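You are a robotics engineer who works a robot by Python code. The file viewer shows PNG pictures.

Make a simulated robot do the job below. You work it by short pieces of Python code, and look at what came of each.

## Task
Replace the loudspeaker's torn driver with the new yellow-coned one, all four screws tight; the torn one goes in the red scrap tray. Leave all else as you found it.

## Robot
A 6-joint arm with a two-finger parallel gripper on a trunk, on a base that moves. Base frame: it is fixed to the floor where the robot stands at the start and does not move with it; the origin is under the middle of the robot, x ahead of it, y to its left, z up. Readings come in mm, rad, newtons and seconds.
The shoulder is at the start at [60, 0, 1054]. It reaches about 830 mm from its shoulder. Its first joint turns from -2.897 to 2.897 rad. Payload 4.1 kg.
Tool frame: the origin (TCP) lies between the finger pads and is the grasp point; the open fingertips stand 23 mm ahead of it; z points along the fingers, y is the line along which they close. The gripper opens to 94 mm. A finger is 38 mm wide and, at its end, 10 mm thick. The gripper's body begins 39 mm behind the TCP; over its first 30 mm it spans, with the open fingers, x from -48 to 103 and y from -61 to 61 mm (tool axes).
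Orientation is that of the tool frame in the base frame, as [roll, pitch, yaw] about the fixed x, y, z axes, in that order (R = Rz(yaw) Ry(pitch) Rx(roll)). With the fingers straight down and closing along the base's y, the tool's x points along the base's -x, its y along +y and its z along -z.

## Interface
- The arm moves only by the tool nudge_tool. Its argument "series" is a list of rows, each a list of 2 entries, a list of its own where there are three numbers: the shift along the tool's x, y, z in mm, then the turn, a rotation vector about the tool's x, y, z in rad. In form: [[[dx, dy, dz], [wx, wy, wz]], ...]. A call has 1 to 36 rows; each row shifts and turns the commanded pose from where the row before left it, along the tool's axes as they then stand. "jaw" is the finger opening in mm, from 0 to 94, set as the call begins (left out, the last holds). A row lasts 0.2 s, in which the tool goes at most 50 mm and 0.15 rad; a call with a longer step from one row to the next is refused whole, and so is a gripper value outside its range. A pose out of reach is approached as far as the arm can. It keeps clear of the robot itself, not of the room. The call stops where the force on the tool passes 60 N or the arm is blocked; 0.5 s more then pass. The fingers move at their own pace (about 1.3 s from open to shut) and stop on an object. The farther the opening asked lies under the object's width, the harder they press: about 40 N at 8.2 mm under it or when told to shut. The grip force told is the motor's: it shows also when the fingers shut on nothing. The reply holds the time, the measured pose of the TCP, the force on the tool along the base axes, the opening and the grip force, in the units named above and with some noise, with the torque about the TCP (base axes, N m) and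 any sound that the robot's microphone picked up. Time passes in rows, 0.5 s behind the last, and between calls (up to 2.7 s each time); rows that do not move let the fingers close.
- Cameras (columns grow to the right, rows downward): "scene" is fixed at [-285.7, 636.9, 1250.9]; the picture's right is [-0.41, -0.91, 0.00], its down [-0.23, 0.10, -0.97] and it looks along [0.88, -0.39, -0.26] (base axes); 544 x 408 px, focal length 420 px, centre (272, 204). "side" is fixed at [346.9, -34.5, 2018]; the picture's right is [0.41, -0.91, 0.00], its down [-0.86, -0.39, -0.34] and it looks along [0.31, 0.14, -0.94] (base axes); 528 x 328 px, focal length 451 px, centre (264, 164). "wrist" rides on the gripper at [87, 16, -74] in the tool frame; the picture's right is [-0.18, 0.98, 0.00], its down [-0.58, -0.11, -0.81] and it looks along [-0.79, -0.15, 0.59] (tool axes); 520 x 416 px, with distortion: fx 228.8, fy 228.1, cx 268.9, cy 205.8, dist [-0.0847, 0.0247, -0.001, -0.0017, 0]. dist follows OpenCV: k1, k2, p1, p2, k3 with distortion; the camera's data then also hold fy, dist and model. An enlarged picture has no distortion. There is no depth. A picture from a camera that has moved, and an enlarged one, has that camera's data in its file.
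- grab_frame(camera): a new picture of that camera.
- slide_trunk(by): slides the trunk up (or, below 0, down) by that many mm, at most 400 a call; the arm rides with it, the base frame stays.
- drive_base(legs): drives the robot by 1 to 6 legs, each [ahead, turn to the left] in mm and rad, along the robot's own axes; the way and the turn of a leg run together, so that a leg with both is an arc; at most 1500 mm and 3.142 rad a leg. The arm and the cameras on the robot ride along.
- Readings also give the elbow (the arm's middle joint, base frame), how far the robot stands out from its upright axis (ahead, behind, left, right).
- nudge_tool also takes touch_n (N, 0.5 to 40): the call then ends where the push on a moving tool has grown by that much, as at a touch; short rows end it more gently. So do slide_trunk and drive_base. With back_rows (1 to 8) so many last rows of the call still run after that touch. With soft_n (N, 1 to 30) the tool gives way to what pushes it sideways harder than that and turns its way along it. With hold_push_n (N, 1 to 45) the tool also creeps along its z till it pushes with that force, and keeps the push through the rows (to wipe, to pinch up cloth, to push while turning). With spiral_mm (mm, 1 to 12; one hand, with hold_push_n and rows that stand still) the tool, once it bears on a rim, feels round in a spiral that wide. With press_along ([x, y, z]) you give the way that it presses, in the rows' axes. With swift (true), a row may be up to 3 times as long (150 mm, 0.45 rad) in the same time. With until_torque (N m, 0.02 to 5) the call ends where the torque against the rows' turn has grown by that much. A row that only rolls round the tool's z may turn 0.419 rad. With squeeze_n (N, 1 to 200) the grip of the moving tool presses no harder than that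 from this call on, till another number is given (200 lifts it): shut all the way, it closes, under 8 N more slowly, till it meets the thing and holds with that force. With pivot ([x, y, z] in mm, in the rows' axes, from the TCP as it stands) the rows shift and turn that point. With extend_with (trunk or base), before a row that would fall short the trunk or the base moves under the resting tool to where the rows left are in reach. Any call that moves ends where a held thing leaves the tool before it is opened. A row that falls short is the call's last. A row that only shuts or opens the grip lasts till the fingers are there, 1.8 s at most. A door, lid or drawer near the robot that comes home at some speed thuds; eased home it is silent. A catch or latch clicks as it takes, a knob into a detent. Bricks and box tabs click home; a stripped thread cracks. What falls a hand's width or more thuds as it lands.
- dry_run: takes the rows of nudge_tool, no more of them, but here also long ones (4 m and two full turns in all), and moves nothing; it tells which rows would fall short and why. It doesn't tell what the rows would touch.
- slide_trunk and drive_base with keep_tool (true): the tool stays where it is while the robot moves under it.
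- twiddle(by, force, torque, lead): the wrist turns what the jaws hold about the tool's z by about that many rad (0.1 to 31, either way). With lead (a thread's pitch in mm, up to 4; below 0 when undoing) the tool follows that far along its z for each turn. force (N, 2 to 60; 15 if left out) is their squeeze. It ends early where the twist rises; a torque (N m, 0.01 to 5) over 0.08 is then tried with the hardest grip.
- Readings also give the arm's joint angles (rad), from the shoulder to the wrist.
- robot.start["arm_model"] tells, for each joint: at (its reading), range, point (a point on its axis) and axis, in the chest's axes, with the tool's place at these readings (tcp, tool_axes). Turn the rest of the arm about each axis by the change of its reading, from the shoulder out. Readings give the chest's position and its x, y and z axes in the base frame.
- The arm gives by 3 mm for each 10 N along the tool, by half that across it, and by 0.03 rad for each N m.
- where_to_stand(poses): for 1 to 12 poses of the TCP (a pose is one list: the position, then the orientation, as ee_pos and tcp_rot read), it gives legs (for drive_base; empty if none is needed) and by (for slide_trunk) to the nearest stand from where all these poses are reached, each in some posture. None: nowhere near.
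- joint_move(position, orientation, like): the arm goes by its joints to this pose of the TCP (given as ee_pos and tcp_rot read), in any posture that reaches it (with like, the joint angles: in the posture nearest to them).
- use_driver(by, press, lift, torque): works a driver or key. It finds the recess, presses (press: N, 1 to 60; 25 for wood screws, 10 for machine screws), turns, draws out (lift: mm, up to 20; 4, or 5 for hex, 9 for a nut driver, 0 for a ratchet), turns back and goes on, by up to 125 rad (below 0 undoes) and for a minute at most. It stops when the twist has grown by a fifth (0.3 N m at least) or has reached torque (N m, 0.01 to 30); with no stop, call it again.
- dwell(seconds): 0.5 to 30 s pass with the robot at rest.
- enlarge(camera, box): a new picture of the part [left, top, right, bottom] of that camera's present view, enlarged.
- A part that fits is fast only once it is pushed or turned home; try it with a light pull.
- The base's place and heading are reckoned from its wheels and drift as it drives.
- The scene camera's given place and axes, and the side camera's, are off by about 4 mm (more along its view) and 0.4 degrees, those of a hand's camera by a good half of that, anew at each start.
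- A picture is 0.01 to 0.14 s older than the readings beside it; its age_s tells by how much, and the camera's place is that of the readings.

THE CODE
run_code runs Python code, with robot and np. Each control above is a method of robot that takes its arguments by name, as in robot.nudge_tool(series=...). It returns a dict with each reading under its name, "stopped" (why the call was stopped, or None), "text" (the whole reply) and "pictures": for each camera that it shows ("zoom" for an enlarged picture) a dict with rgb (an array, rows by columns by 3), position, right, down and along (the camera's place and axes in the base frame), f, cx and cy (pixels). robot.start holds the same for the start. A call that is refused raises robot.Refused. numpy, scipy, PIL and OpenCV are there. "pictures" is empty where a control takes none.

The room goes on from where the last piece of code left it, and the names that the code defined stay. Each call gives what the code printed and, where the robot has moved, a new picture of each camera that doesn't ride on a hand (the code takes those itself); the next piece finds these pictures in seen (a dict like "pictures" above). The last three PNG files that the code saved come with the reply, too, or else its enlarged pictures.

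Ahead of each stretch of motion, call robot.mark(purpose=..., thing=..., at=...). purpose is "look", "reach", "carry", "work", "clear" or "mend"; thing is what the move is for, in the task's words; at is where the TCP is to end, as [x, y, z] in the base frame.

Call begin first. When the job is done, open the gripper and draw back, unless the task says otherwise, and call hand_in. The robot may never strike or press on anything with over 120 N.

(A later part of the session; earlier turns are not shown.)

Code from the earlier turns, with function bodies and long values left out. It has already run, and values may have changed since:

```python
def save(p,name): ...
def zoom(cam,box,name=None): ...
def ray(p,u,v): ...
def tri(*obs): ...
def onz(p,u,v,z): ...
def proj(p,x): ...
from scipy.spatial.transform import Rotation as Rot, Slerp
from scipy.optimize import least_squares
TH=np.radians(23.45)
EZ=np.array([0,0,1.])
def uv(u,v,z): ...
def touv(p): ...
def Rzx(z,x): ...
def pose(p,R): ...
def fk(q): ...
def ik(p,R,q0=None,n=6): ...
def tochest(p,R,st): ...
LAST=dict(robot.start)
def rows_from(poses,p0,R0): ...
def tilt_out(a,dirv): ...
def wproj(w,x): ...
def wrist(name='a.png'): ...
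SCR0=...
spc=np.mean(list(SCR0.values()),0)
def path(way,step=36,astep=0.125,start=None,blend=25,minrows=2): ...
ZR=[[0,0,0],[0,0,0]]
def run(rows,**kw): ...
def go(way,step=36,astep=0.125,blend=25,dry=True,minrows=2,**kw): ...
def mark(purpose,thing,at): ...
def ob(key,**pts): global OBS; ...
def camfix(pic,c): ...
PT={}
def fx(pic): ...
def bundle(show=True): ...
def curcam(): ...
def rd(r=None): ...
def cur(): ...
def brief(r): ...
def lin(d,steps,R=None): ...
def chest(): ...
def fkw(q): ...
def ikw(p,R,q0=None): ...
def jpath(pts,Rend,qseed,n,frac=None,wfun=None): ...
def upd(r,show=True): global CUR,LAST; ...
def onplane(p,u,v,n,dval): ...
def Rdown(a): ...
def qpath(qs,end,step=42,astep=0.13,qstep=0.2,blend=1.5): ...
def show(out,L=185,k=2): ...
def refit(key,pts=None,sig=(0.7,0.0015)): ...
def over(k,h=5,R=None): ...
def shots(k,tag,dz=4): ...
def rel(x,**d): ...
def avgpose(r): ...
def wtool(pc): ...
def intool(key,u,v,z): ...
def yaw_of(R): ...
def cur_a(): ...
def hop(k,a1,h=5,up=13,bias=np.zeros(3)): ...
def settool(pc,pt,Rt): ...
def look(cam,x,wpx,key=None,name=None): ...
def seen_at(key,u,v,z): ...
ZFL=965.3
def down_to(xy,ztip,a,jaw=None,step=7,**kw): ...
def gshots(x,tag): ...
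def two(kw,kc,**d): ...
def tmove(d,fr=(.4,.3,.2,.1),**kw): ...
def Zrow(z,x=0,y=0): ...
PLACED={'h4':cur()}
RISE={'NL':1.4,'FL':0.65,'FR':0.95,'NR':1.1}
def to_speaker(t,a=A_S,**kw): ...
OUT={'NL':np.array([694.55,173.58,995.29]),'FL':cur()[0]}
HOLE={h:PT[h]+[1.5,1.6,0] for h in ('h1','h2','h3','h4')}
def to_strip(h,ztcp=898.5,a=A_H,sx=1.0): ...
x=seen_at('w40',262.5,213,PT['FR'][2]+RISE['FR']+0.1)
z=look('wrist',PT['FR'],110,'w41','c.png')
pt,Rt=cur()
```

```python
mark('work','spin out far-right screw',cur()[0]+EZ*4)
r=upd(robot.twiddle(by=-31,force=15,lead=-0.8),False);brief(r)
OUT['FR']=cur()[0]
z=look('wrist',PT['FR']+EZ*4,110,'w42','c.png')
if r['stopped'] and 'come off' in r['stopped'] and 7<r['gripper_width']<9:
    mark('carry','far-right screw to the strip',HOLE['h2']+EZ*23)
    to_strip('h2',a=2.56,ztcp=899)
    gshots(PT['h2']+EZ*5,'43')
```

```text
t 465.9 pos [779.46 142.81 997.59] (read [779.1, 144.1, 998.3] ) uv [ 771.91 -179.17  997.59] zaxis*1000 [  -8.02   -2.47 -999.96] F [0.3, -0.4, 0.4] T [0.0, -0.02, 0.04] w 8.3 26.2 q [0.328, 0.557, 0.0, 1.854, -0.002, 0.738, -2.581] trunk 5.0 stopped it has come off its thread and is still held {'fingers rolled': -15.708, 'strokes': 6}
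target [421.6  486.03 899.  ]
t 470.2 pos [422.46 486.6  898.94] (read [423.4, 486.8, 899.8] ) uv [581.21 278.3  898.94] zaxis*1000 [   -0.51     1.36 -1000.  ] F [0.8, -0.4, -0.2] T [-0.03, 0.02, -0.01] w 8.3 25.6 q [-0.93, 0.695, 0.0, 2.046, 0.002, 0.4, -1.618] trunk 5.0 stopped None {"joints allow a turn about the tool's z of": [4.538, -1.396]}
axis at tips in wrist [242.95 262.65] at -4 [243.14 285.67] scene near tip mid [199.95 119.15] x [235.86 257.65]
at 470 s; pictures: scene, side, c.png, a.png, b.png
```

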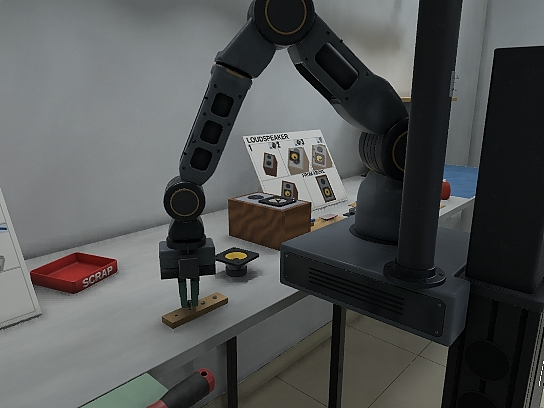

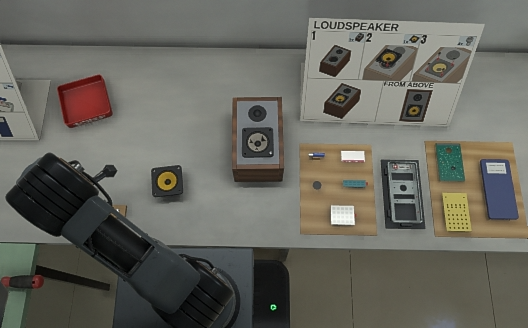

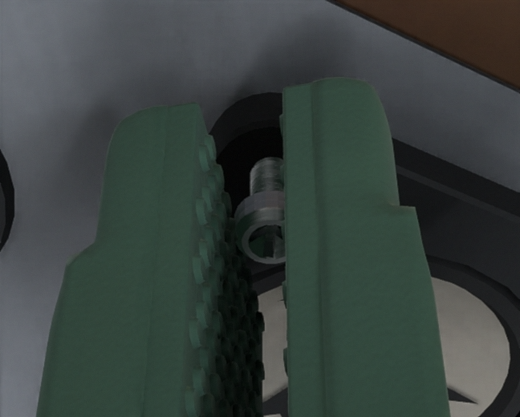

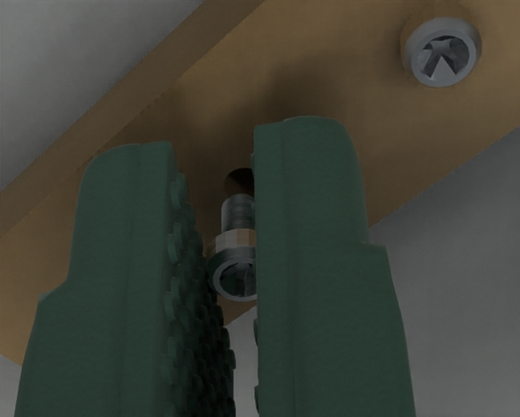

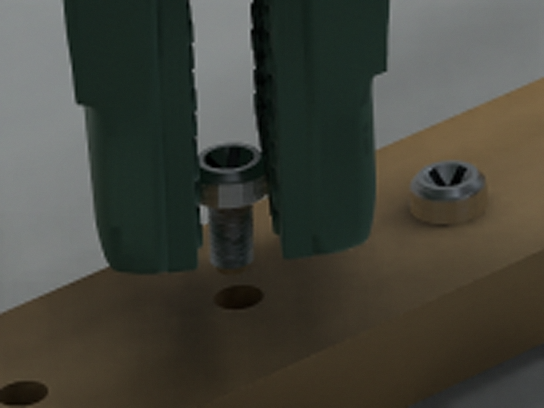

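```python
m=two('w43','c43',hole=((244.5,186),(238.5,297)),tip=((240,208),(232,262)),head=((239,280),(230.5,157)))
d=cur()[1].T@(m['hole']-m['tip']);print(d)
run([Zrow(1.2,d[0]*.6,d[1]*.7),Zrow(1.0)]+[Zrow(0.9)]*3+[Zrow(1.4)]*4+[Zrow(0.8)]*4,touch_n=3.5)
gshots(PT['h2']+EZ*5,'44')
```

```text
hole [422.74 484.97 862.32] tool [ 0.59  1.6  36.62] wrist ray [ 0.69  0.41 36.54] scene ray [ 0.5   2.8  36.71]
tip [423.06 485.47 866.76] tool [ 0.82  1.05 32.18] wrist ray [ 0.92 -0.16 32.08] scene ray [ 0.72  2.26 32.27]
head [423.29 485.27 880.02] tool [ 1.07  1.19 18.92] wrist ray [ 1.2  -0.29 18.79] scene ray [ 0.94  2.66 19.05]
[-0.23  0.55  4.45]
t 473.2 pos [421.82 485.35 885.23] (read [421.8, 485.5, 885.2] ) uv [580.13 277.4  885.23] zaxis*1000 [   -0.72     1.88 -1000.  ] F [-0.7, -0.3, -0.1] T [0.02, -0.01, -0.02] w 8.3 25.9 q [-0.93, 0.731, 0.0, 2.04, 0.002, 0.368, -1.618] trunk 5.0 stopped None {"joints allow a turn about the tool's z of": [4.538, -1.396]}
axis at tips in wrist [257.31 181.63] at -4 [257.5  204.82] scene near tip mid [216.88 224.85] x [235.86 257.65]
at 473 s; pictures: scene, side, a.png, b.png
```

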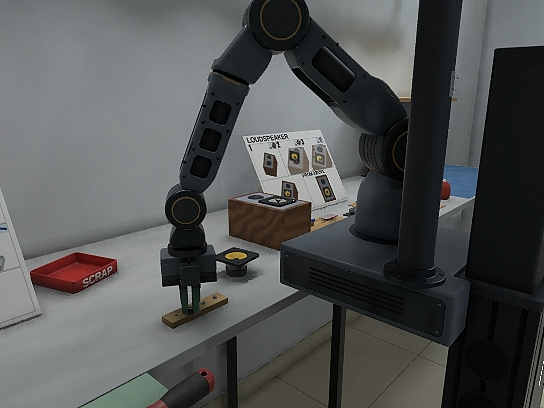

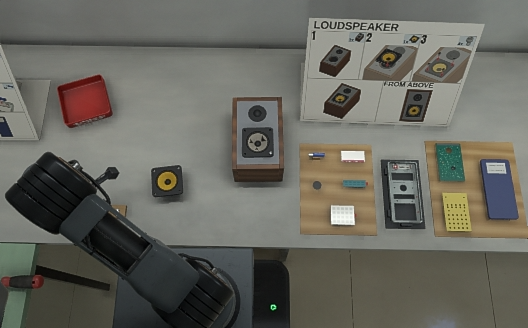

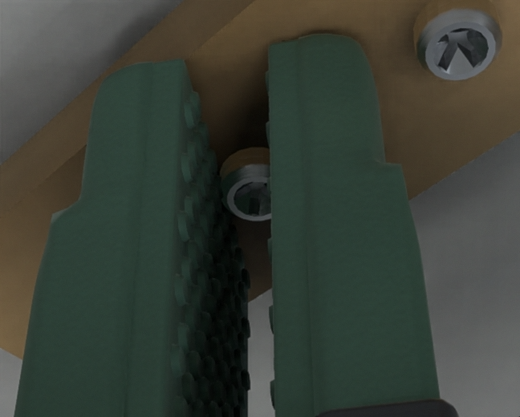

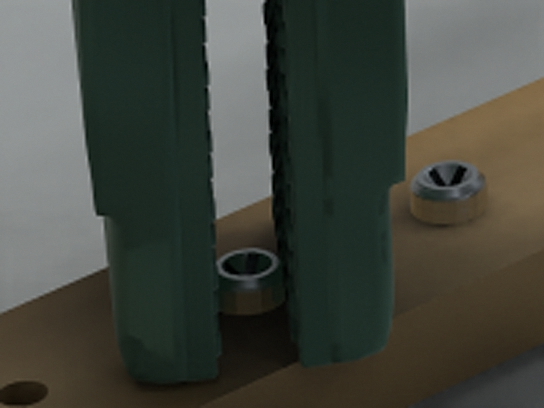

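```python
PLACED['h2']=cur()
z=look('side',spc,56,'s_old');z=look('scene',spc,56,'c_old')
mark('clear','screw in the strip',cur()[0]+EZ*20)
run([ZR],jaw=15)
mark('reach','near-right screw',PT['NR']+EZ*21)
to_speaker(PT['NR']+[0.3,0.8,23+7],a=-0.9)
gshots(PT['NR']+EZ*RISE['NR'],'45');print(proj(fx('w45'),PT['NR']+EZ*RISE['NR']))
z=look('scene',PT['h3'],70,'c45s','c.png')
```

```text
t 473.9 pos [421.81 485.42 884.82] (read [421.8, 485.7, 885.2] ) uv [580.14 277.47 884.82] zaxis*1000 [   -0.1      1.37 -1000.  ] F [0.3, 0.5, 0.2] T [-0.02, -0.01, 0.02] w 14.9 0.1 q [-0.93, 0.731, 0.0, 2.039, 0.0, 0.37, -1.623] trunk 5.0 stopped None {'mean force': [0.29, -0.26, 0.13], "joints allow a turn about the tool's z of": [4.538, -1.396]}
t 480.0 pos [721.49 116.27 999.41] (read [720.4, 116.6, 999.3] ) uv [ 708.16 -180.45  999.41] zaxis*1000 [    0.55     0.11 -1000.  ] F [-0.5, 0.0, 0.4] T [-0.04, 0.0, 0.0] w 14.9 0.1 q [0.386, 0.412, 0.0, 2.096, 0.0, 0.634, 0.524] trunk 5.0 stopped None {"joints allow a turn about the tool's z of": [2.443, -3.491]}
axis at tips in wrist [281.27 252.85] at -4 [281.46 275.9 ] scene near tip mid [229.43 233.67] x [237.18 243.64]
[272.99 222.59]
at 480 s; pictures: scene, side, a.png, b.png, c.png
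```

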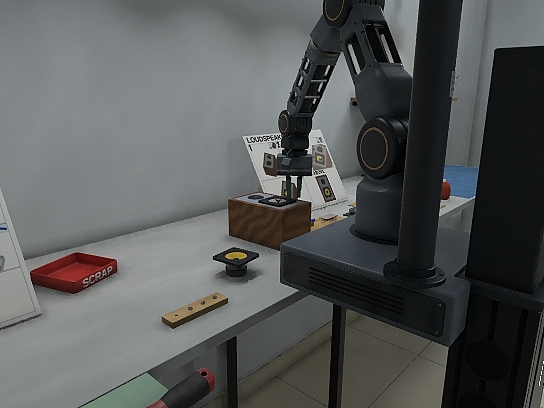

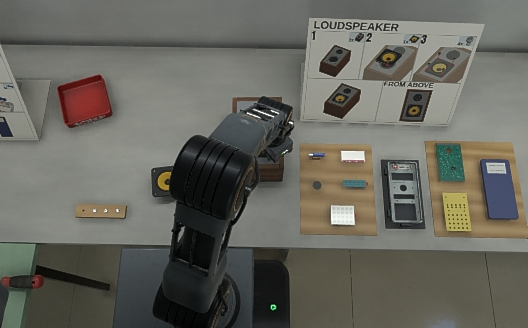

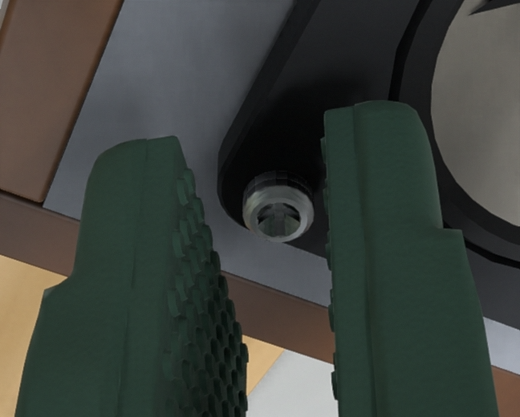

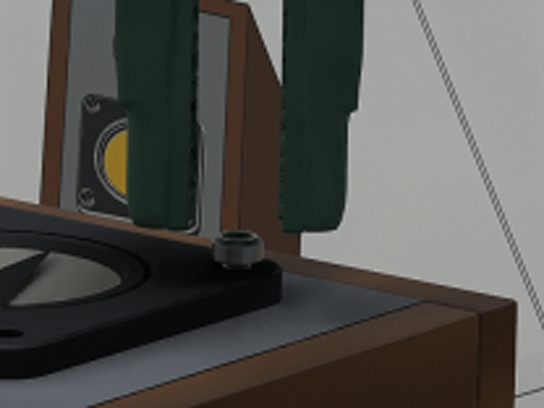

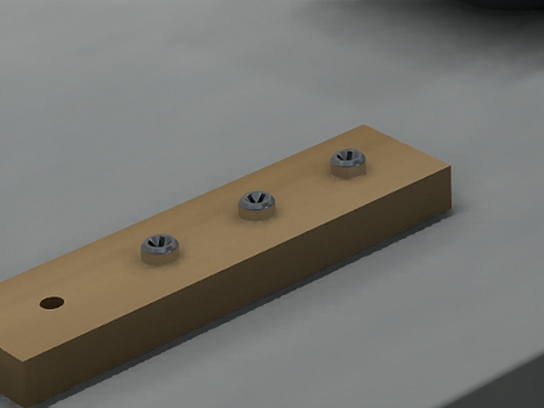

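```python
x=seen_at('w45',278.5,220,PT['NR'][2]+RISE['NR']+0.2)
down_to((x*2+cur()[0])/3,ZFL+1.6,-0.9,jaw=18)
gshots(PT['NR']+EZ*RISE['NR'],'46')
```

```text
seen at [721.66 115.75 969.93] in tool [-0.38 -0.39 29.48]
t 481.0 pos [720.74 115.12 989.89] (read [720.0, 114.9, 989.8] ) uv [ 707.03 -181.21  989.89] zaxis*1000 [    0.05     0.34 -1000.  ] F [-1.1, -0.1, 0.0] T [-0.02, -0.03, 0.02] w 17.9 0.1 q [0.387, 0.435, 0.0, 2.1, 0.0, 0.609, 0.522] trunk 5.0 stopped None {"joints allow a turn about the tool's z of": [2.443, -3.491]}
axis at tips in wrist [262.1  200.91] at -4 [262.29 224.07] scene near tip mid [236.33 287.16] x [237.18 243.64]
at 481 s; pictures: scene, side, a.png, b.png
```

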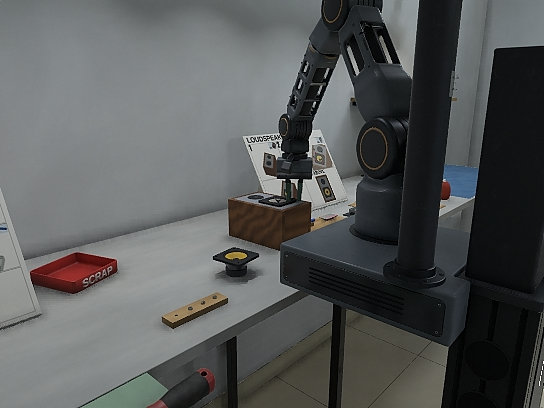

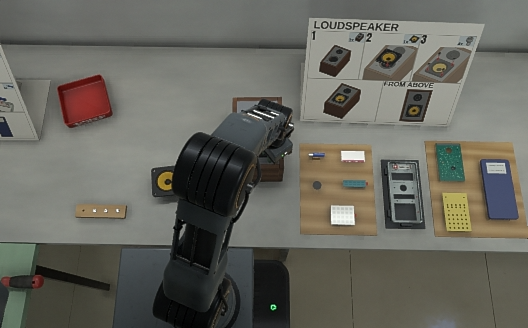

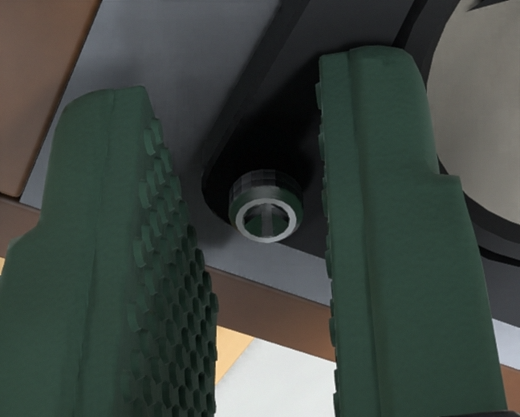

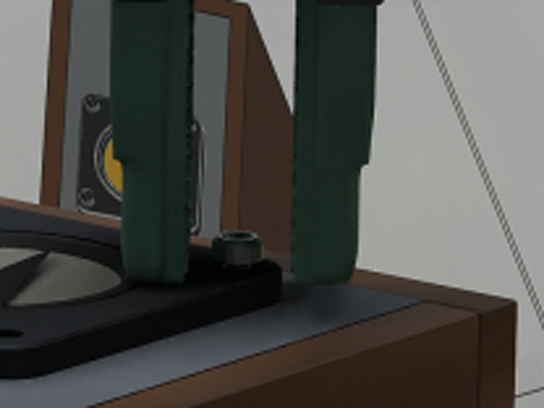

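```python
x=seen_at('w46',266.5,221,PT['NR'][2]+RISE['NR']+0.2)
mark('work','spin out near-right screw',cur()[0]+EZ*4)
r=upd(robot.twiddle(by=-31,force=15,lead=-0.8),False);brief(r)
OUT['NR']=cur()[0]
z=look('wrist',PT['NR']+EZ*4,110,'w47','c.png')
if r['stopped'] and 'come off' in r['stopped'] and 7<r['gripper_width']<9:
    mark('carry','near-right screw to the strip',HOLE['h1']+EZ*23)
    to_strip('h1',a=2.58,ztcp=899)
    gshots(PT['h1']+EZ*5,'48')
```

```text
seen at [721.39 115.26 969.93] in tool [-0.5   0.43 19.95]
t 513.6 pos [721.78 115.5  996.29] (read [722.0, 116.2, 996.1] ) uv [ 708.13 -181.27  996.29] zaxis*1000 [   -2.2      0.76 -1000.  ] F [-0.3, 0.8, 0.1] T [-0.01, -0.01, 0.02] w 8.0 26.4 q [0.387, 0.421, 0.0, 2.096, 0.002, 0.627, -2.646] trunk 5.0 stopped it has come off its thread and is still held {'fingers rolled': -15.708, 'strokes': 6}
target [409.99 513.6  899.  ]
t 517.9 pos [409.46 512.72 898.76] (read [410.1, 513.5, 898.5] ) uv [579.68 307.43 898.76] zaxis*1000 [   -2.49    -1.55 -1000.  ] F [0.2, 0.3, 0.5] T [0.01, 0.02, -0.01] w 8.0 26.1 q [-0.972, 0.733, 0.0, 1.953, 0.005, 0.457, -1.602] trunk 5.0 stopped None {"joints allow a turn about the tool's z of": [4.538, -1.396]}
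axis at tips in wrist [271.45 267.25] at -4 [271.64 290.27] scene near tip mid [207.37 126.87] x [226.99 263.4 ]
at 518 s; pictures: scene, side, c.png, a.png, b.png
```

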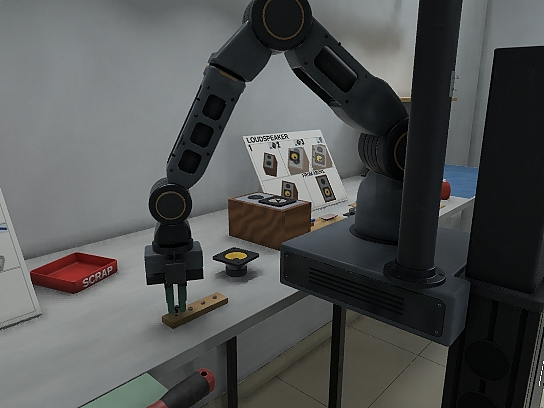

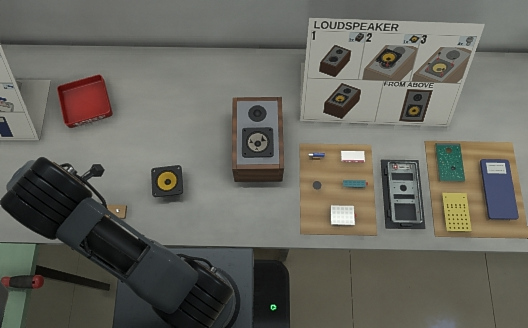

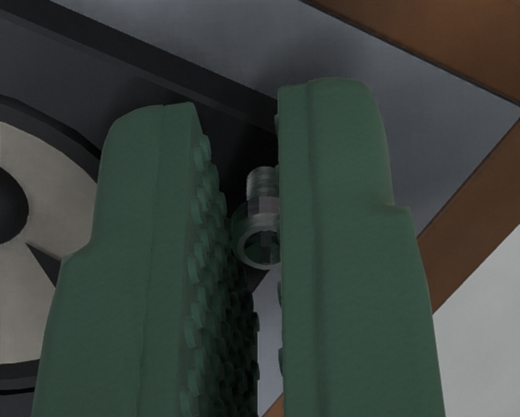

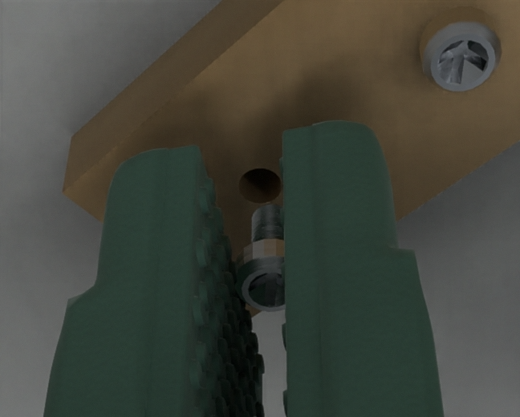

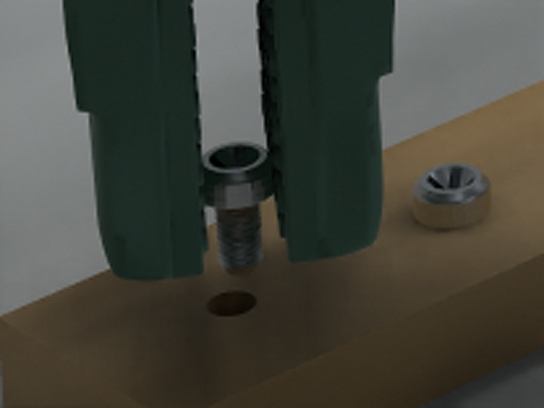

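```python
m=two('w48','c48',hole=((260.5,186),(231,303)),tip=((269.5,217.5),(240,264)),head=((268,290),(237,157)))
d=cur()[1].T@(m['hole']-m['tip']);print(d)
run([Zrow(1.2,d[0]*.5,d[1]*.55),Zrow(1.2)]+[Zrow(0.9)]*3+[Zrow(1.4)]*4+[Zrow(0.7)]*4,touch_n=3.5)
gshots(PT['h1']+EZ*5,'49')
```

```text
hole [411.08 512.37 862.27] tool [ 1.74  0.03 36.49] wrist ray [ 1.82 -1.02 36.39] scene ray [ 1.66  1.08 36.58]
tip [410.04 511.42 867.56] tool [ 0.84  1.14 31.2 ] wrist ray [ 0.93 -0.04 31.1 ] scene ray [ 0.76  2.32 31.3 ]
head [410.44 511.27 880.91] tool [ 1.23  1.25 17.84] wrist ray [ 1.34 -0.2  17.71] scene ray [ 1.12  2.71 17.98]
[ 0.9  -1.11  5.29]
t 520.8 pos [411.13 513.39 885.87] (read [411.4, 513.5, 886.1] ) uv [581.47 307.38 885.87] zaxis*1000 [   -2.      -1.38 -1000.  ] F [0.1, -0.1, -0.2] T [-0.01, -0.05, 0.02] w 8.0 25.9 q [-0.97, 0.77, 0.0, 1.939, 0.005, 0.435, -1.604] trunk 5.0 stopped None {"joints allow a turn about the tool's z of": [4.538, -1.396]}
axis at tips in wrist [252.81 181.92] at -4 [253.   205.09] scene near tip mid [204.53 220.89] x [226.99 263.4 ]
at 521 s; pictures: scene, side, a.png, b.png
```

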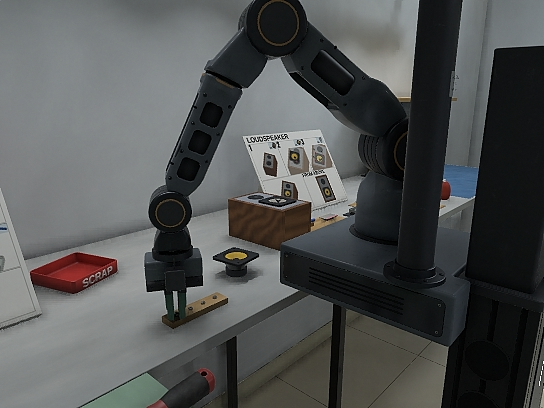

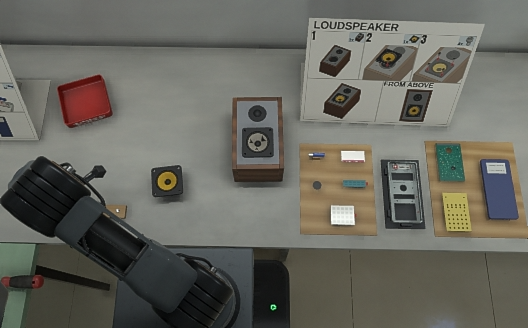

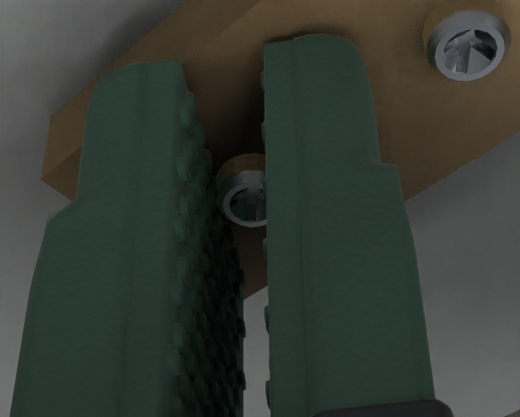

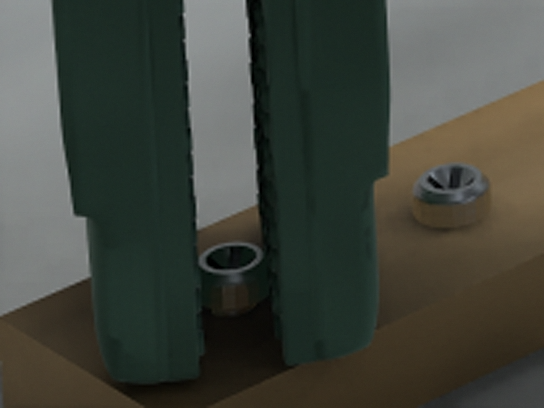

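```python
PLACED['h1']=cur()
z=look('side',spc,56,'s_old2');z=look('scene',spc,56,'c_old2')
mark('clear','screw in the strip',cur()[0]+EZ*20)
run([ZR,Zrow(-5),Zrow(-14)],jaw=15)
DC=np.mean([PT[k] for k in SCR0],0)+[0.2,0.6,0];DC[2]=965.3
A_D=0.032
p0,R0=cur();a0=cur_a();A=lambda f:Rdown(a0+(A_D-a0)*f);t=DC+EZ*(23+14)
mark('reach','torn driver',DC+EZ*18)
go([(uv(600,250,975),A(.25)),(uv(660,90,1020),A(.58)),(uv(715,-60,1030),A(.86)),(t+EZ*9,A(1)),(t,A(1))],blend=16,astep=0.14,jaw=94)
z=look('wrist',DC,300,'w50','a.png');z=look('scene',DC+EZ*8,70,'c50','b.png');z=look('scene',PT['h3'],70,'c50s','c.png')
print({k:proj(fx('w50'),np.r_[PT[k][:2]+[0.2,0.6],965.3]) for k in SCR0})
```

```text
t 522.3 pos [410.42 514.26 905.27] (read [410.3, 515.0, 905.0] ) uv [581.17 308.46 905.27] zaxis*1000 [   -1.9    -1.3 -1000. ] F [-0.1, 0.2, -0.5] T [-0.01, -0.01, -0.03] w 14.9 0.1 q [-0.972, 0.717, 0.0, 1.953, 0.003, 0.473, -1.602] trunk 5.0 stopped None {"joints allow a turn about the tool's z of": [4.538, -1.396]}
t 527.0 pos [ 735.14  157.93 1000.97] (read [734.9, 158.2, 1000.2] ) uv [ 737.27 -147.66 1000.97] zaxis*1000 [  -0.69    3.22 -999.99] F [-0.5, 0.6, 1.0] T [0.0, 0.0, -0.01] w 94.1 0.1 q [0.284, 0.447, 0.0, 2.028, 0.005, 0.667, -0.309] trunk 5.0 stopped None {"joints allow a turn about the tool's z of": [3.316, -2.618]}
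{'FL': array([348.82, 263.9 ]), 'FR': array([204.56, 282.47]), 'NR': array([143.41, 154.06]), 'NL': array([348.35, 115.39])}
at 527 s; pictures: scene, side, a.png, b.png, c.png
```

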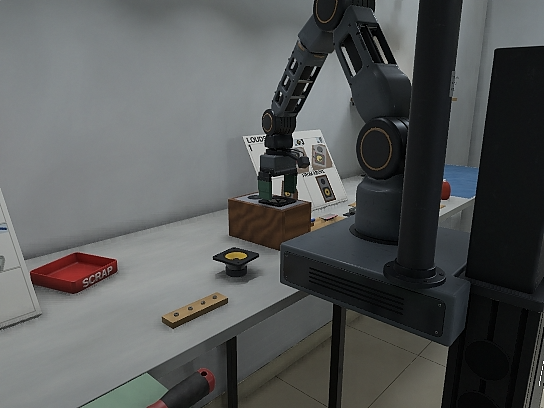

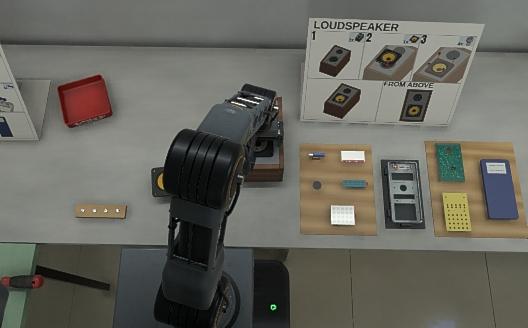

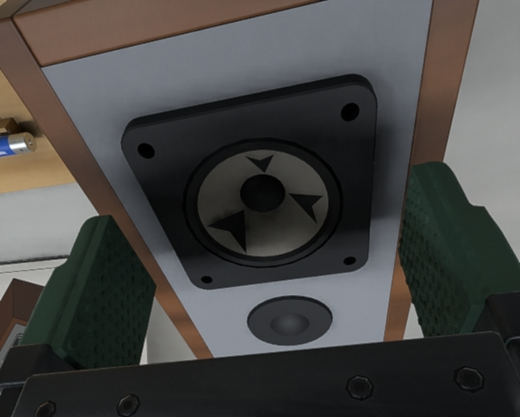

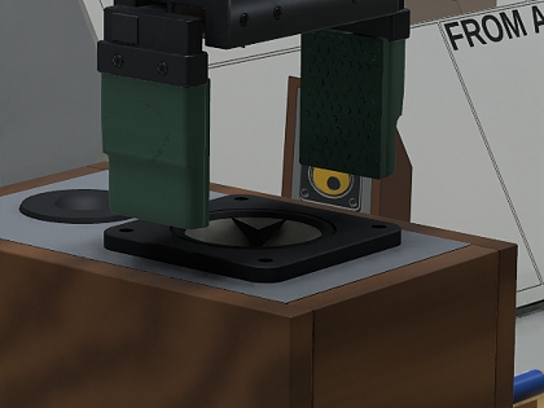

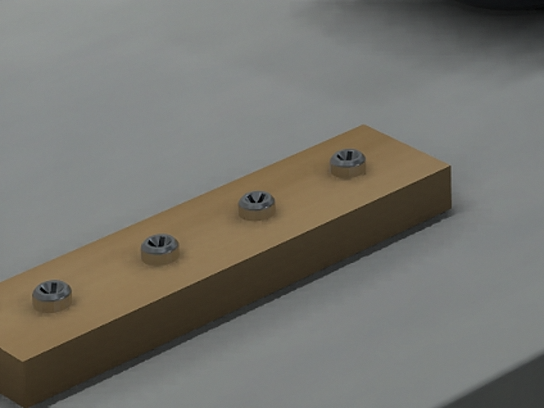

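```python
SQ={'FL':(32,32),'FR':(32,-32),'NR':(-32,-32),'NL':(-32,32)}
def sqpt(c,a,k,r=1.0): return np.array(c)+Rot.from_euler('z',TH+a).apply([SQ[k][0]*r,SQ[k][1]*r,0])
def fitsq(obs,c0,a0,fixz=None):
    def f(x):
        c=x[:3] if fixz is None else np.r_[x[:2],fixz]
        return np.concatenate([proj(fx(key),sqpt(c,x[3],k))-px for key,d in obs.items() for k,px in d.items()]+[[1e-3*(x[2]-c0[2])]])
    r=least_squares(f,np.r_[c0,a0]);c=r.x[:3] if fixz is None else np.r_[r.x[:2],fixz]
    print('centre',c,'yaw mrad',round(r.x[3]*1000,1),'res',r.fun[:-1]);return c,r.x[3]
c,a=fitsq({'w50':dict(FL=(349.5,261),FR=(207,279.5),NR=(146,150.5),NL=(350,112))},DC,A_D)
print(cur()[1].T@(c-cur()[0]))
c2,a2=fitsq({'w50':dict(FL=(349.5,261),FR=(207,279.5),NR=(146,150.5),NL=(350,112))},DC,A_D,965.3)
down_to((c2*3+cur()[0])/4,961.0,a2)
z=look('scene',DC+EZ*8,60,'c51','b.png');z=look('wrist',DC,300,'w51','a.png')
```

```text
centre [736.93 158.59 963.47] yaw mrad 32.4 res [ 0.01 -0.18 -0.38  0.16  0.21  0.17  0.04 -0.13]
[-1.87 -0.28 37.5 ]
centre [735.94 158.3  965.3 ] yaw mrad 32.8 res [ 1.07  1.24 -1.    1.75 -1.74  0.36  1.52 -0.69]
t 528.3 pos [737.75 157.78 984.43] (read [738.1, 157.8, 984.4] ) uv [ 739.61 -148.84  984.43] zaxis*1000 [   0.1     3.63 -999.99] F [0.0, 0.2, -0.3] T [0.01, -0.03, 0.04] w 94.1 0.0 q [0.284, 0.49, 0.0, 2.025, 0.005, 0.627, -0.319] trunk 5.0 stopped None {"joints allow a turn about the tool's z of": [3.316, -2.618]}
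at 528 s; pictures: scene, side, b.png, a.png
```

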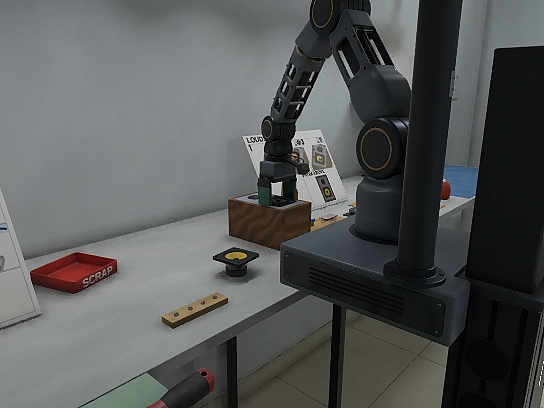

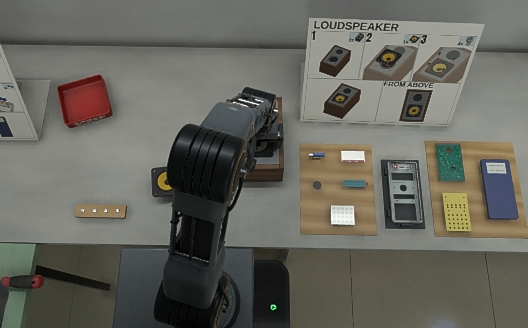

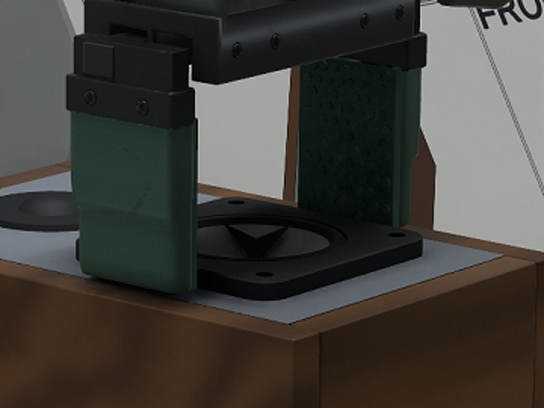

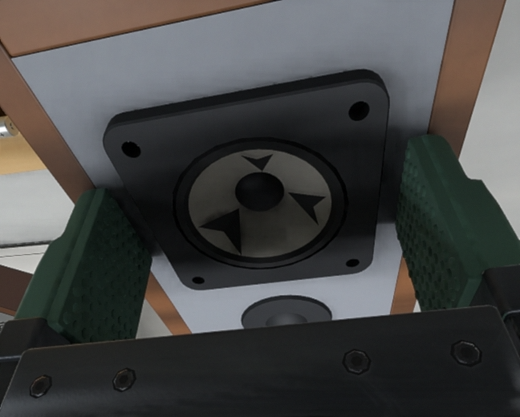

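```python
c,a=fitsq({'w51':dict(FL=(352,263),FR=(198,281),NR=(131,149),NL=(358.5,111))},DC,A_D);pt,Rt=cur();print(Rt.T@(c-pt))
m=two('w51','c51',NL=((358.5,111),(264,273.5)),NR=((131,149),(397,235)),FR=((198,281),(235,202)),bNR=((12,57),(504,255)))
print([proj(fx('c51'),pt+Rt@np.array(t)) for t in ([19,57,23],[19,47,23],[-19,57,23])])
```

```text
centre [737.94 157.97 963.73] yaw mrad 32.0 res [ 0.08 -0.05 -0.14 -0.6  -0.19  0.39  0.21  0.04]
[-0.21  0.02 20.7 ]
NL [694.44 172.4  966.05] tool [32.72 31.9  18.43] wrist ray [32.88 31.81 18.54] scene ray [32.56 31.99 18.32]
NR [720.43 115.64 966.26] tool [ 33.92 -30.51  18.02] wrist ray [ 33.66 -30.34  17.95] scene ray [ 34.19 -30.69  18.09]
FR [778.23 142.77 966.01] tool [-29.93 -31.15  18.37] wrist ray [-29.74 -31.24  18.56] scene ray [-30.12 -31.05  18.17]
bNR [706.21  86.36 960.18] tool [ 59.45 -50.74  23.99] wrist ray [ 59.   -50.4   24.09] scene ray [ 59.9  -51.09  23.89]
[array([173.94, 297.23]), array([195.97, 290.64]), array([ 76.38, 275.17])]
at 528 s; pictures: none, as the robot has not moved
```

```python
run([ZR],jaw=0)
G_OLD=cur()
z=look('wrist',DC,300,'w52');z=look('scene',DC+EZ*8,60,'c52')
mark('carry','torn driver to the scrap tray',uv(893,345,918))
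if 74<LAST['gripper_width']<82:
    run([Zrow(-2),Zrow(-4),Zrow(-8),Zrow(-12),Zrow(-14),Zrow(-12),Zrow(-8)])
z=look('scene',DC+EZ*30,80,'c53','b.png');wrist('a.png');
```

```text
t 529.8 pos [737.56 157.94 984.43] (read [737.9, 157.9, 984.4] ) uv [ 739.5  -148.61  984.43] zaxis*1000 [  -1.32    4.93 -999.99] F [0.7, 0.1, -0.2] T [0.09, 0.04, 0.0] w 79.7 39.5 q [0.284, 0.49, 0.0, 2.025, 0.007, 0.628, -0.319] trunk 5.0 stopped None {'mean force': [0.05, -0.1, 0.23], "joints allow a turn about the tool's z of": [3.316, -2.618]}
t 531.6 pos [ 737.46  157.85 1045.76] (read [737.3, 157.9, 1045.2] ) uv [ 739.37 -148.66 1045.76] zaxis*1000 [   2.59    3.43 -999.99] F [0.4, -1.1, -2.3] T [-0.01, -0.01, 0.02] w 79.7 40.0 q [0.284, 0.351, 0.0, 2.004, 0.003, 0.784, -0.316] trunk 5.0 stopped None {"joints allow a turn about the tool's z of": [3.316, -2.618]}
at 532 s; pictures: scene, side, b.png, a.png
```

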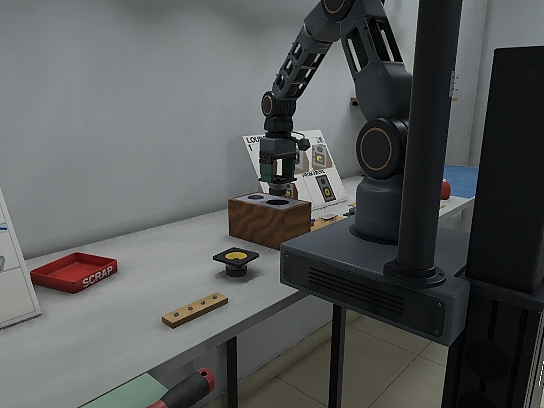

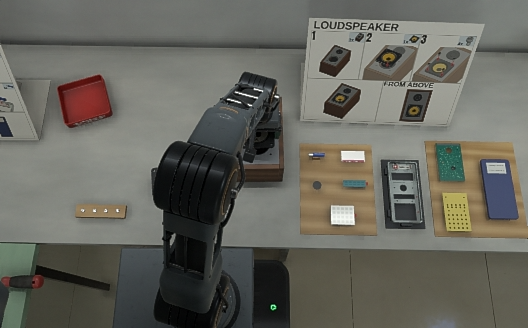

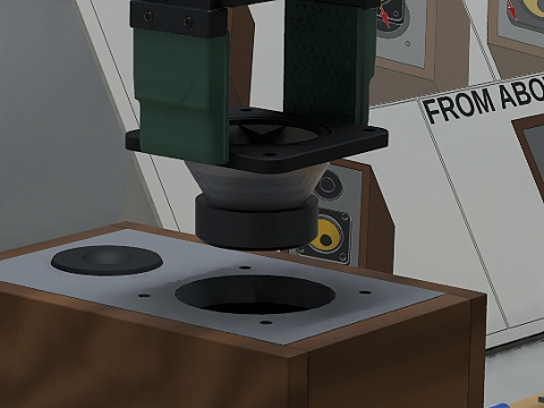

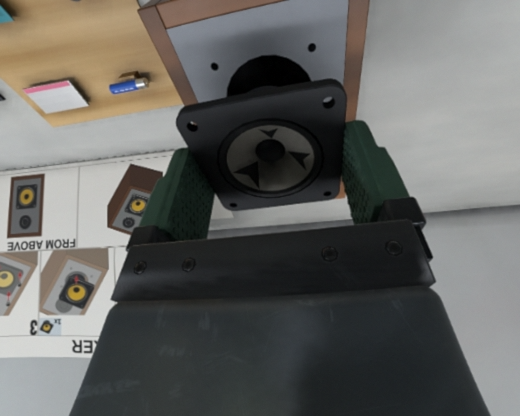

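```python
z=look('wrist',uv(706,-150,960),160,'w53','a.png')
a,b=fx('tray_side'),fx('tray_scene');TC=[]
for n,s in [('FL',(160,146)),('FR',(292,110)),('NR',(323,222)),('NL',(186,260))]:
    TC.append(onz(a,*s,880));print(n,touv(TC[-1]))
TRAY=np.mean(TC,0);print(touv(TRAY))
c_,Rc_=chest();SH=c_+Rc_@[60,0,0];rad=TRAY-SH;rad[2]=0;print(np.linalg.norm(rad));rad/=np.linalg.norm(rad)
for th in (6,8,10):
    Rtr=Rzx(tilt_out(np.radians(th),rad),Rdown(0.36)[:,0]);bot=np.r_[TRAY[:2],853.5+23*np.sin(np.radians(th))]-rad*9;ptr=bot-Rtr[:,2]*62.5
    print(th,ikw(ptr,Rtr,[-0.6,1.27,0,.79,0,.9,.3]),np.linalg.norm(ptr-Rtr[:,2]*177-SH),touv(ptr))
```

```text
FL [936.73 432.48 880.  ]
FR [979.84 305.83 880.  ]
NR [855.14 258.41 880.  ]
NL [812.49 385.98 880.  ]
[896.05 345.67 880.  ]
668.529501505956
6 (0.0, array([-0.6 ,  1.32,  0.  ,  0.66, -0.  ,  1.05,  0.25])) 637.3822284849821 [883.34 336.75 918.06]
8 (0.0, array([-0.6 ,  1.27,  0.  ,  0.77, -0.  ,  0.97,  0.25])) 629.1443381533991 [881.57 335.5  918.59]
10 (0.0, array([-0.6 ,  1.23,  0.  ,  0.85, -0.  ,  0.89,  0.26])) 620.9773827058823 [879.8  334.26 919.04]
at 532 s; pictures: a.png
```

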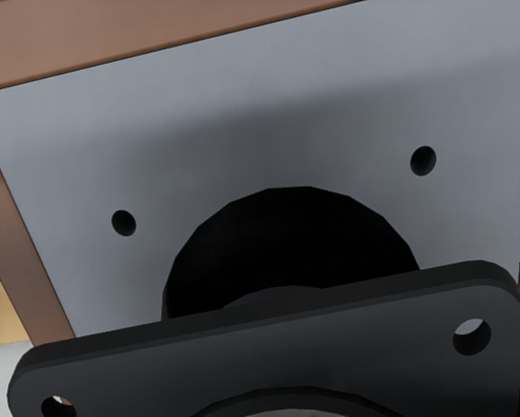

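```python
th=6;Rtr=Rzx(tilt_out(np.radians(th),rad),Rdown(0.36)[:,0]);bot=np.r_[TRAY[:2],853.5+23*np.sin(np.radians(th))]-rad*10;ptr=bot-Rtr[:,2]*62.5
p0,R0=cur();sl=Slerp([0,1],Rot.from_matrix([R0,Rtr]))
r=go([(uv(760,-40,1052),sl(.2).as_matrix()),(uv(868,310,975),sl(.95).as_matrix()),(ptr+EZ*30,Rtr),(ptr+EZ*8,Rtr)],blend=25)
if r and not r['stopped']:
    run(lin(-EZ,[2,1.5]+[1.0]*11),touch_n=4)
z=look('scene',ptr-EZ*30,130,'c54','b.png');wrist('a.png');
```

```text
t 535.7 pos [676.77 658.78 921.72] (read [676.5, 658.1, 921.2] ) uv [883.04 335.05 921.72] zaxis*1000 [  57.71   82.73 -994.9 ] F [-0.3, -0.3, -3.6] T [-0.02, -0.01, 0.01] w 79.7 40.0 q [-0.604, 1.312, 0.0, 0.67, -0.007, 1.059, 0.257] trunk 5.0 stopped None {"joints allow a turn about the tool's z of": [2.618, -3.142]}
t 537.2 pos [675.93 660.48 918.68] (read [676.0, 661.0, 918.4] ) uv [882.94 336.95 918.68] zaxis*1000 [  56.98   81.81 -995.02] F [-0.8, 0.5, -1.7] T [-0.04, 0.04, -0.01] w 79.7 40.4 q [-0.606, 1.326, 0.0, 0.651, -0.007, 1.065, 0.258] trunk 5.0 stopped stopped in row 5: the force on the tool changed by as much as was asked; the commanded pose now lies on the row's line, as far along as the tool got {"joints allow a turn about the tool's z of": [2.618, -3.142], 'stopped in row 5': "the force on the tool changed by as much as was asked; the commanded pose now lies on the row's line, as far along as the tool got"}
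at 537 s; pictures: scene, side, b.png, a.png
```

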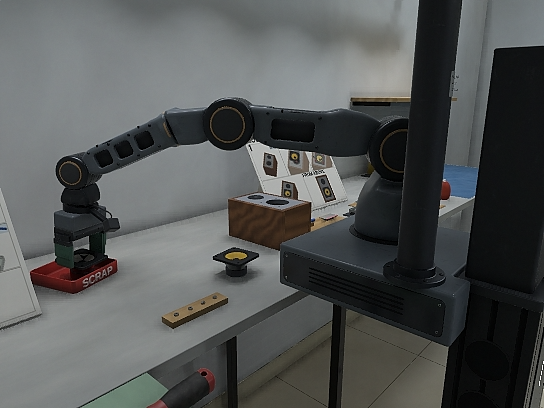

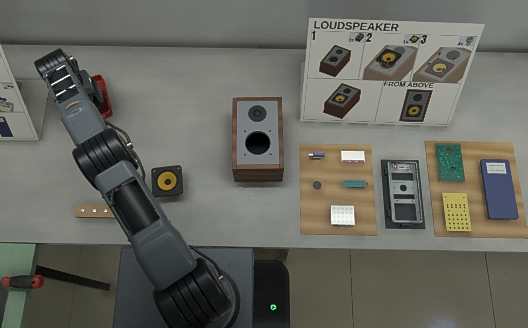

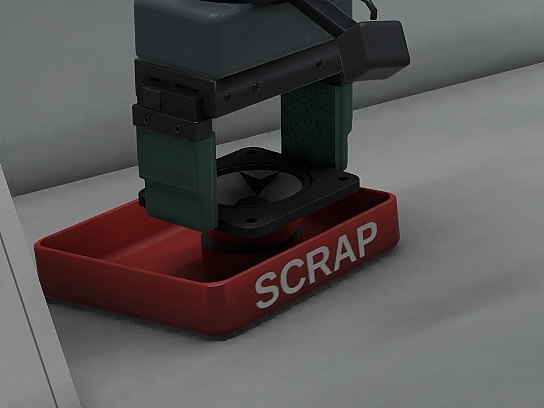

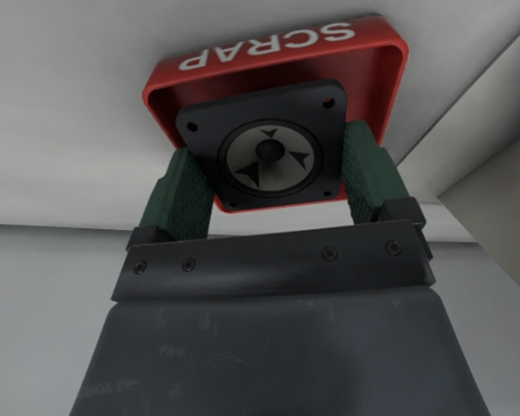

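```python
z=look('side',spc,56,'s_empty','c.png');z=look('scene',spc,56,'c_empty')
NC=np.mean([PT['n'+k] for k in SCR0],0)+[1.0,1.2,0];A_N=0.142
mark('clear','torn driver',cur()[0]+EZ*40)
run([ZR],jaw=94)
p0,R0=cur();t=NC+EZ*(23+12)
mark('reach','new driver',NC+EZ*19)
go([(p0+EZ*15-rad*2,R0),(p0+EZ*45-rad*15,R0),(t+EZ*35+rad*15,Rdown(A_N)),(t+EZ*8,Rdown(A_N)),(t,Rdown(A_N))],blend=16,step=32)
z=look('wrist',NC,300,'w55','a.png');z=look('scene',NC+EZ*8,80,'c55','b.png')
print({k:proj(fx('w55'),sqpt(NC,A_N,k)) for k in SCR0})
```

```text
t 537.7 pos [675.87 659.49 918.04] (read [676.8, 659.1, 917.3] ) uv [882.49 336.06 918.04] zaxis*1000 [  56.35   81.45 -995.08] F [-0.2, -0.4, -0.2] T [-0.01, -0.04, -0.05] w 93.5 0.2 q [-0.606, 1.323, 0.0, 0.66, -0.007, 1.061, 0.258] trunk 5.0 stopped None {'mean force': [-0.15, 0.26, -0.49], "joints allow a turn about the tool's z of": [2.618, -3.142]}
t 541.2 pos [566.55 341.36 930.67] (read [566.7, 340.9, 930.6] ) uv [655.61  87.71 930.67] zaxis*1000 [    1.15     1.82 -1000.  ] F [-0.1, 0.0, 0.3] T [-0.01, 0.0, 0.02] w 93.5 0.0 q [-0.382, 0.501, 0.0, 2.29, 0.003, 0.349, 0.243] trunk 5.0 stopped None {"joints allow a turn about the tool's z of": [2.793, -3.142]}
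{'FL': array([348.2 , 268.03]), 'FR': array([203.36, 286.27]), 'NR': array([143.09, 154.65]), 'NL': array([351.29, 116.37])}
at 541 s; pictures: scene, side, c.png, a.png, b.png
```

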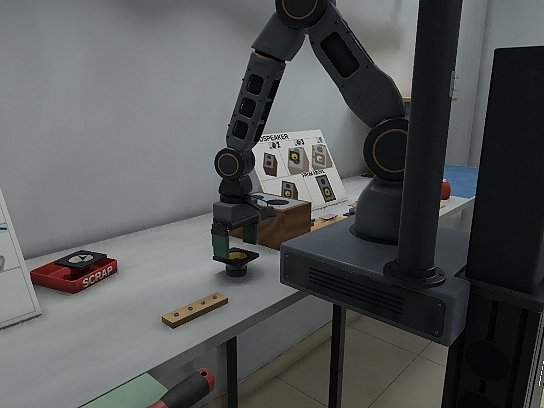

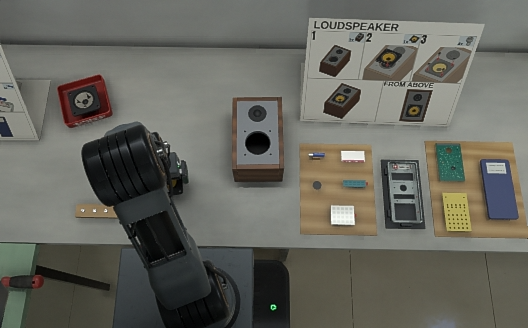

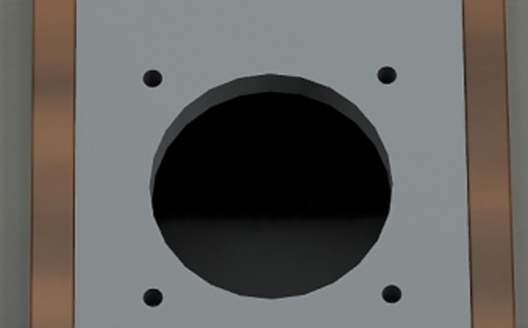

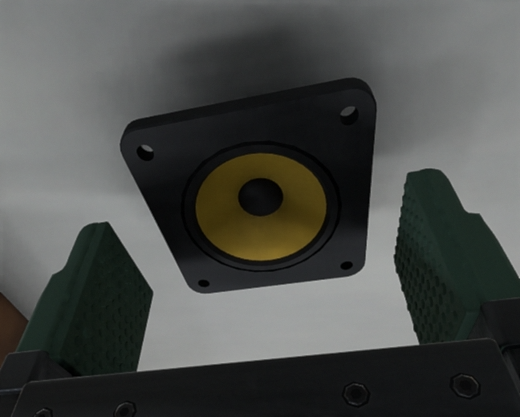

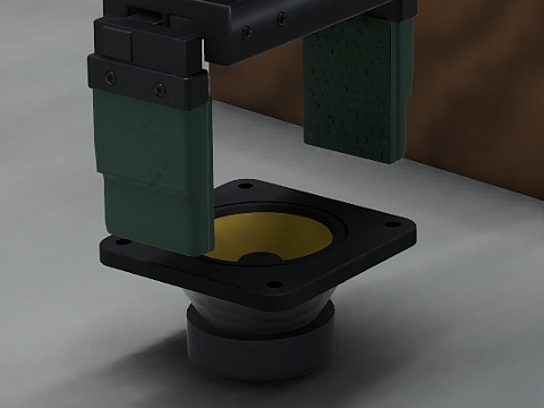

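```python
c,a=fitsq({'w55':dict(FL=(347,265.5),FR=(203.5,283.5),NR=(145,153),NL=(349,115))},NC,A_N);pt,Rt=cur();ct=Rt.T@(c-pt);print(ct)
d=ct-np.array([-0.4,0,21.0]);t=pt+Rt@(d*[.7,.7,1]);print(d,t)
down_to(t,t[2]-23,a)
z=look('wrist',NC,300,'w56','a.png');z=look('scene',NC+EZ*8,80,'c56','b.png')
```

```text
centre [567.31 342.41 892.25] yaw mrad 142.3 res [-0.17 -0.2   0.31 -0.01 -0.28 -0.05  0.17  0.19]
[-1.11  0.46 38.42]
[-0.71  0.46 17.42] [566.83 341.93 913.25]
t 542.4 pos [566.6  342.75 912.53] (read [567.1, 341.9, 912.1] ) uv [656.2   88.96 912.53] zaxis*1000 [    1.6      2.13 -1000.  ] F [0.0, -0.6, -1.2] T [-0.01, 0.02, 0.01] w 93.5 0.2 q [-0.384, 0.56, 0.0, 2.276, 0.003, 0.304, 0.244] trunk 5.0 stopped None {"joints allow a turn about the tool's z of": [2.793, -3.142]}
at 542 s; pictures: scene, side, a.png, b.png
```

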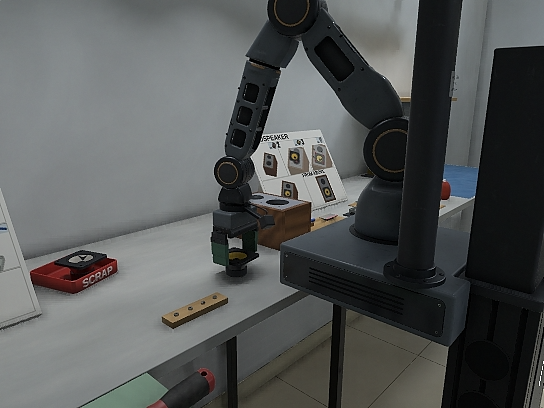

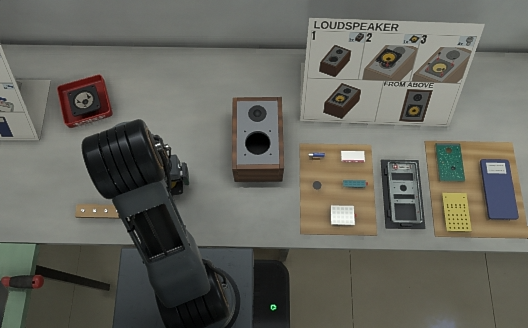

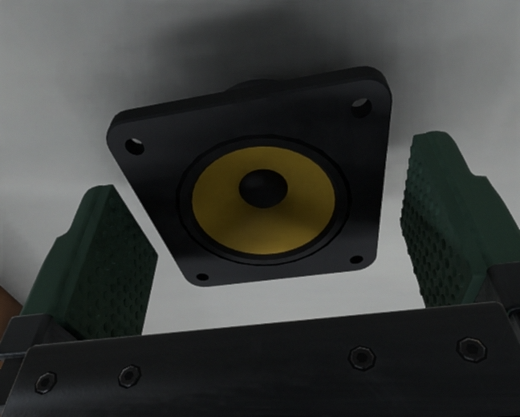

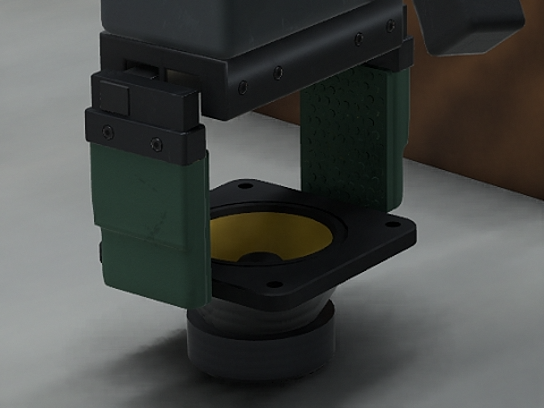

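```python
c,a=fitsq({'w56':dict(FL=(356,260),FR=(202.5,277.5),NR=(134.5,146),NL=(361.5,108))},NC,A_N);pt,Rt=cur();ct=Rt.T@(c-pt);print(ct)
if 19.8<ct[2]<22:
    run([ZR],jaw=0)
    if 77<LAST['gripper_width']<82:
        mark('carry','new driver into the loudspeaker',G_OLD[0])
        p0,R0=cur();t=np.array([737.4,158.0,984.4]);R1=Rdown(A_D)
        go([(p0+EZ*12,R0),(p0+uv(8,-15,105),Rdown(0.12)),(p0+uv(35,-90,150),Rdown(0.08)),(t+uv(-8,22,75),R1),(t+EZ*62,R1),(t+EZ*48,R1)],blend=18,step=30)
        z=look('wrist',cur()[0]+cur()[1]@[10,0,30],300,'w57','a.png');z=look('scene',DC+EZ*25,80,'c57','b.png')
```

```text
centre [567.2  342.48 891.88] yaw mrad 138.7 res [ 0.2  -0.34 -0.36 -0.54 -0.2   0.45  0.27  0.15]
[-0.32 -0.57 20.65]
t 543.6 pos [566.35 342.9  912.47] (read [566.9, 342.0, 911.9] ) uv [656.03  89.2  912.47] zaxis*1000 [    1.68     2.09 -1000.  ] F [0.0, 0.1, 0.6] T [0.03, -0.02, 0.0] w 79.8 39.8 q [-0.386, 0.56, 0.0, 2.276, 0.003, 0.304, 0.246] trunk 5.0 stopped None {'mean force': [0.05, -0.15, 0.34], "joints allow a turn about the tool's z of": [2.793, -3.142]}
t 547.0 pos [ 738.16  157.74 1031.3 ] (read [738.8, 158.1, 1031.0] ) uv [ 739.96 -149.04 1031.3 ] zaxis*1000 [  -6.03    1.8  -999.98] F [-0.5, -0.2, -3.4] T [0.0, 0.02, 0.04] w 79.8 39.7 q [0.284, 0.386, 0.0, 2.005, 0.002, 0.757, -0.307] trunk 5.0 stopped None {"joints allow a turn about the tool's z of": [3.316, -2.618]}
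at 547 s; pictures: scene, side, a.png, b.png
```

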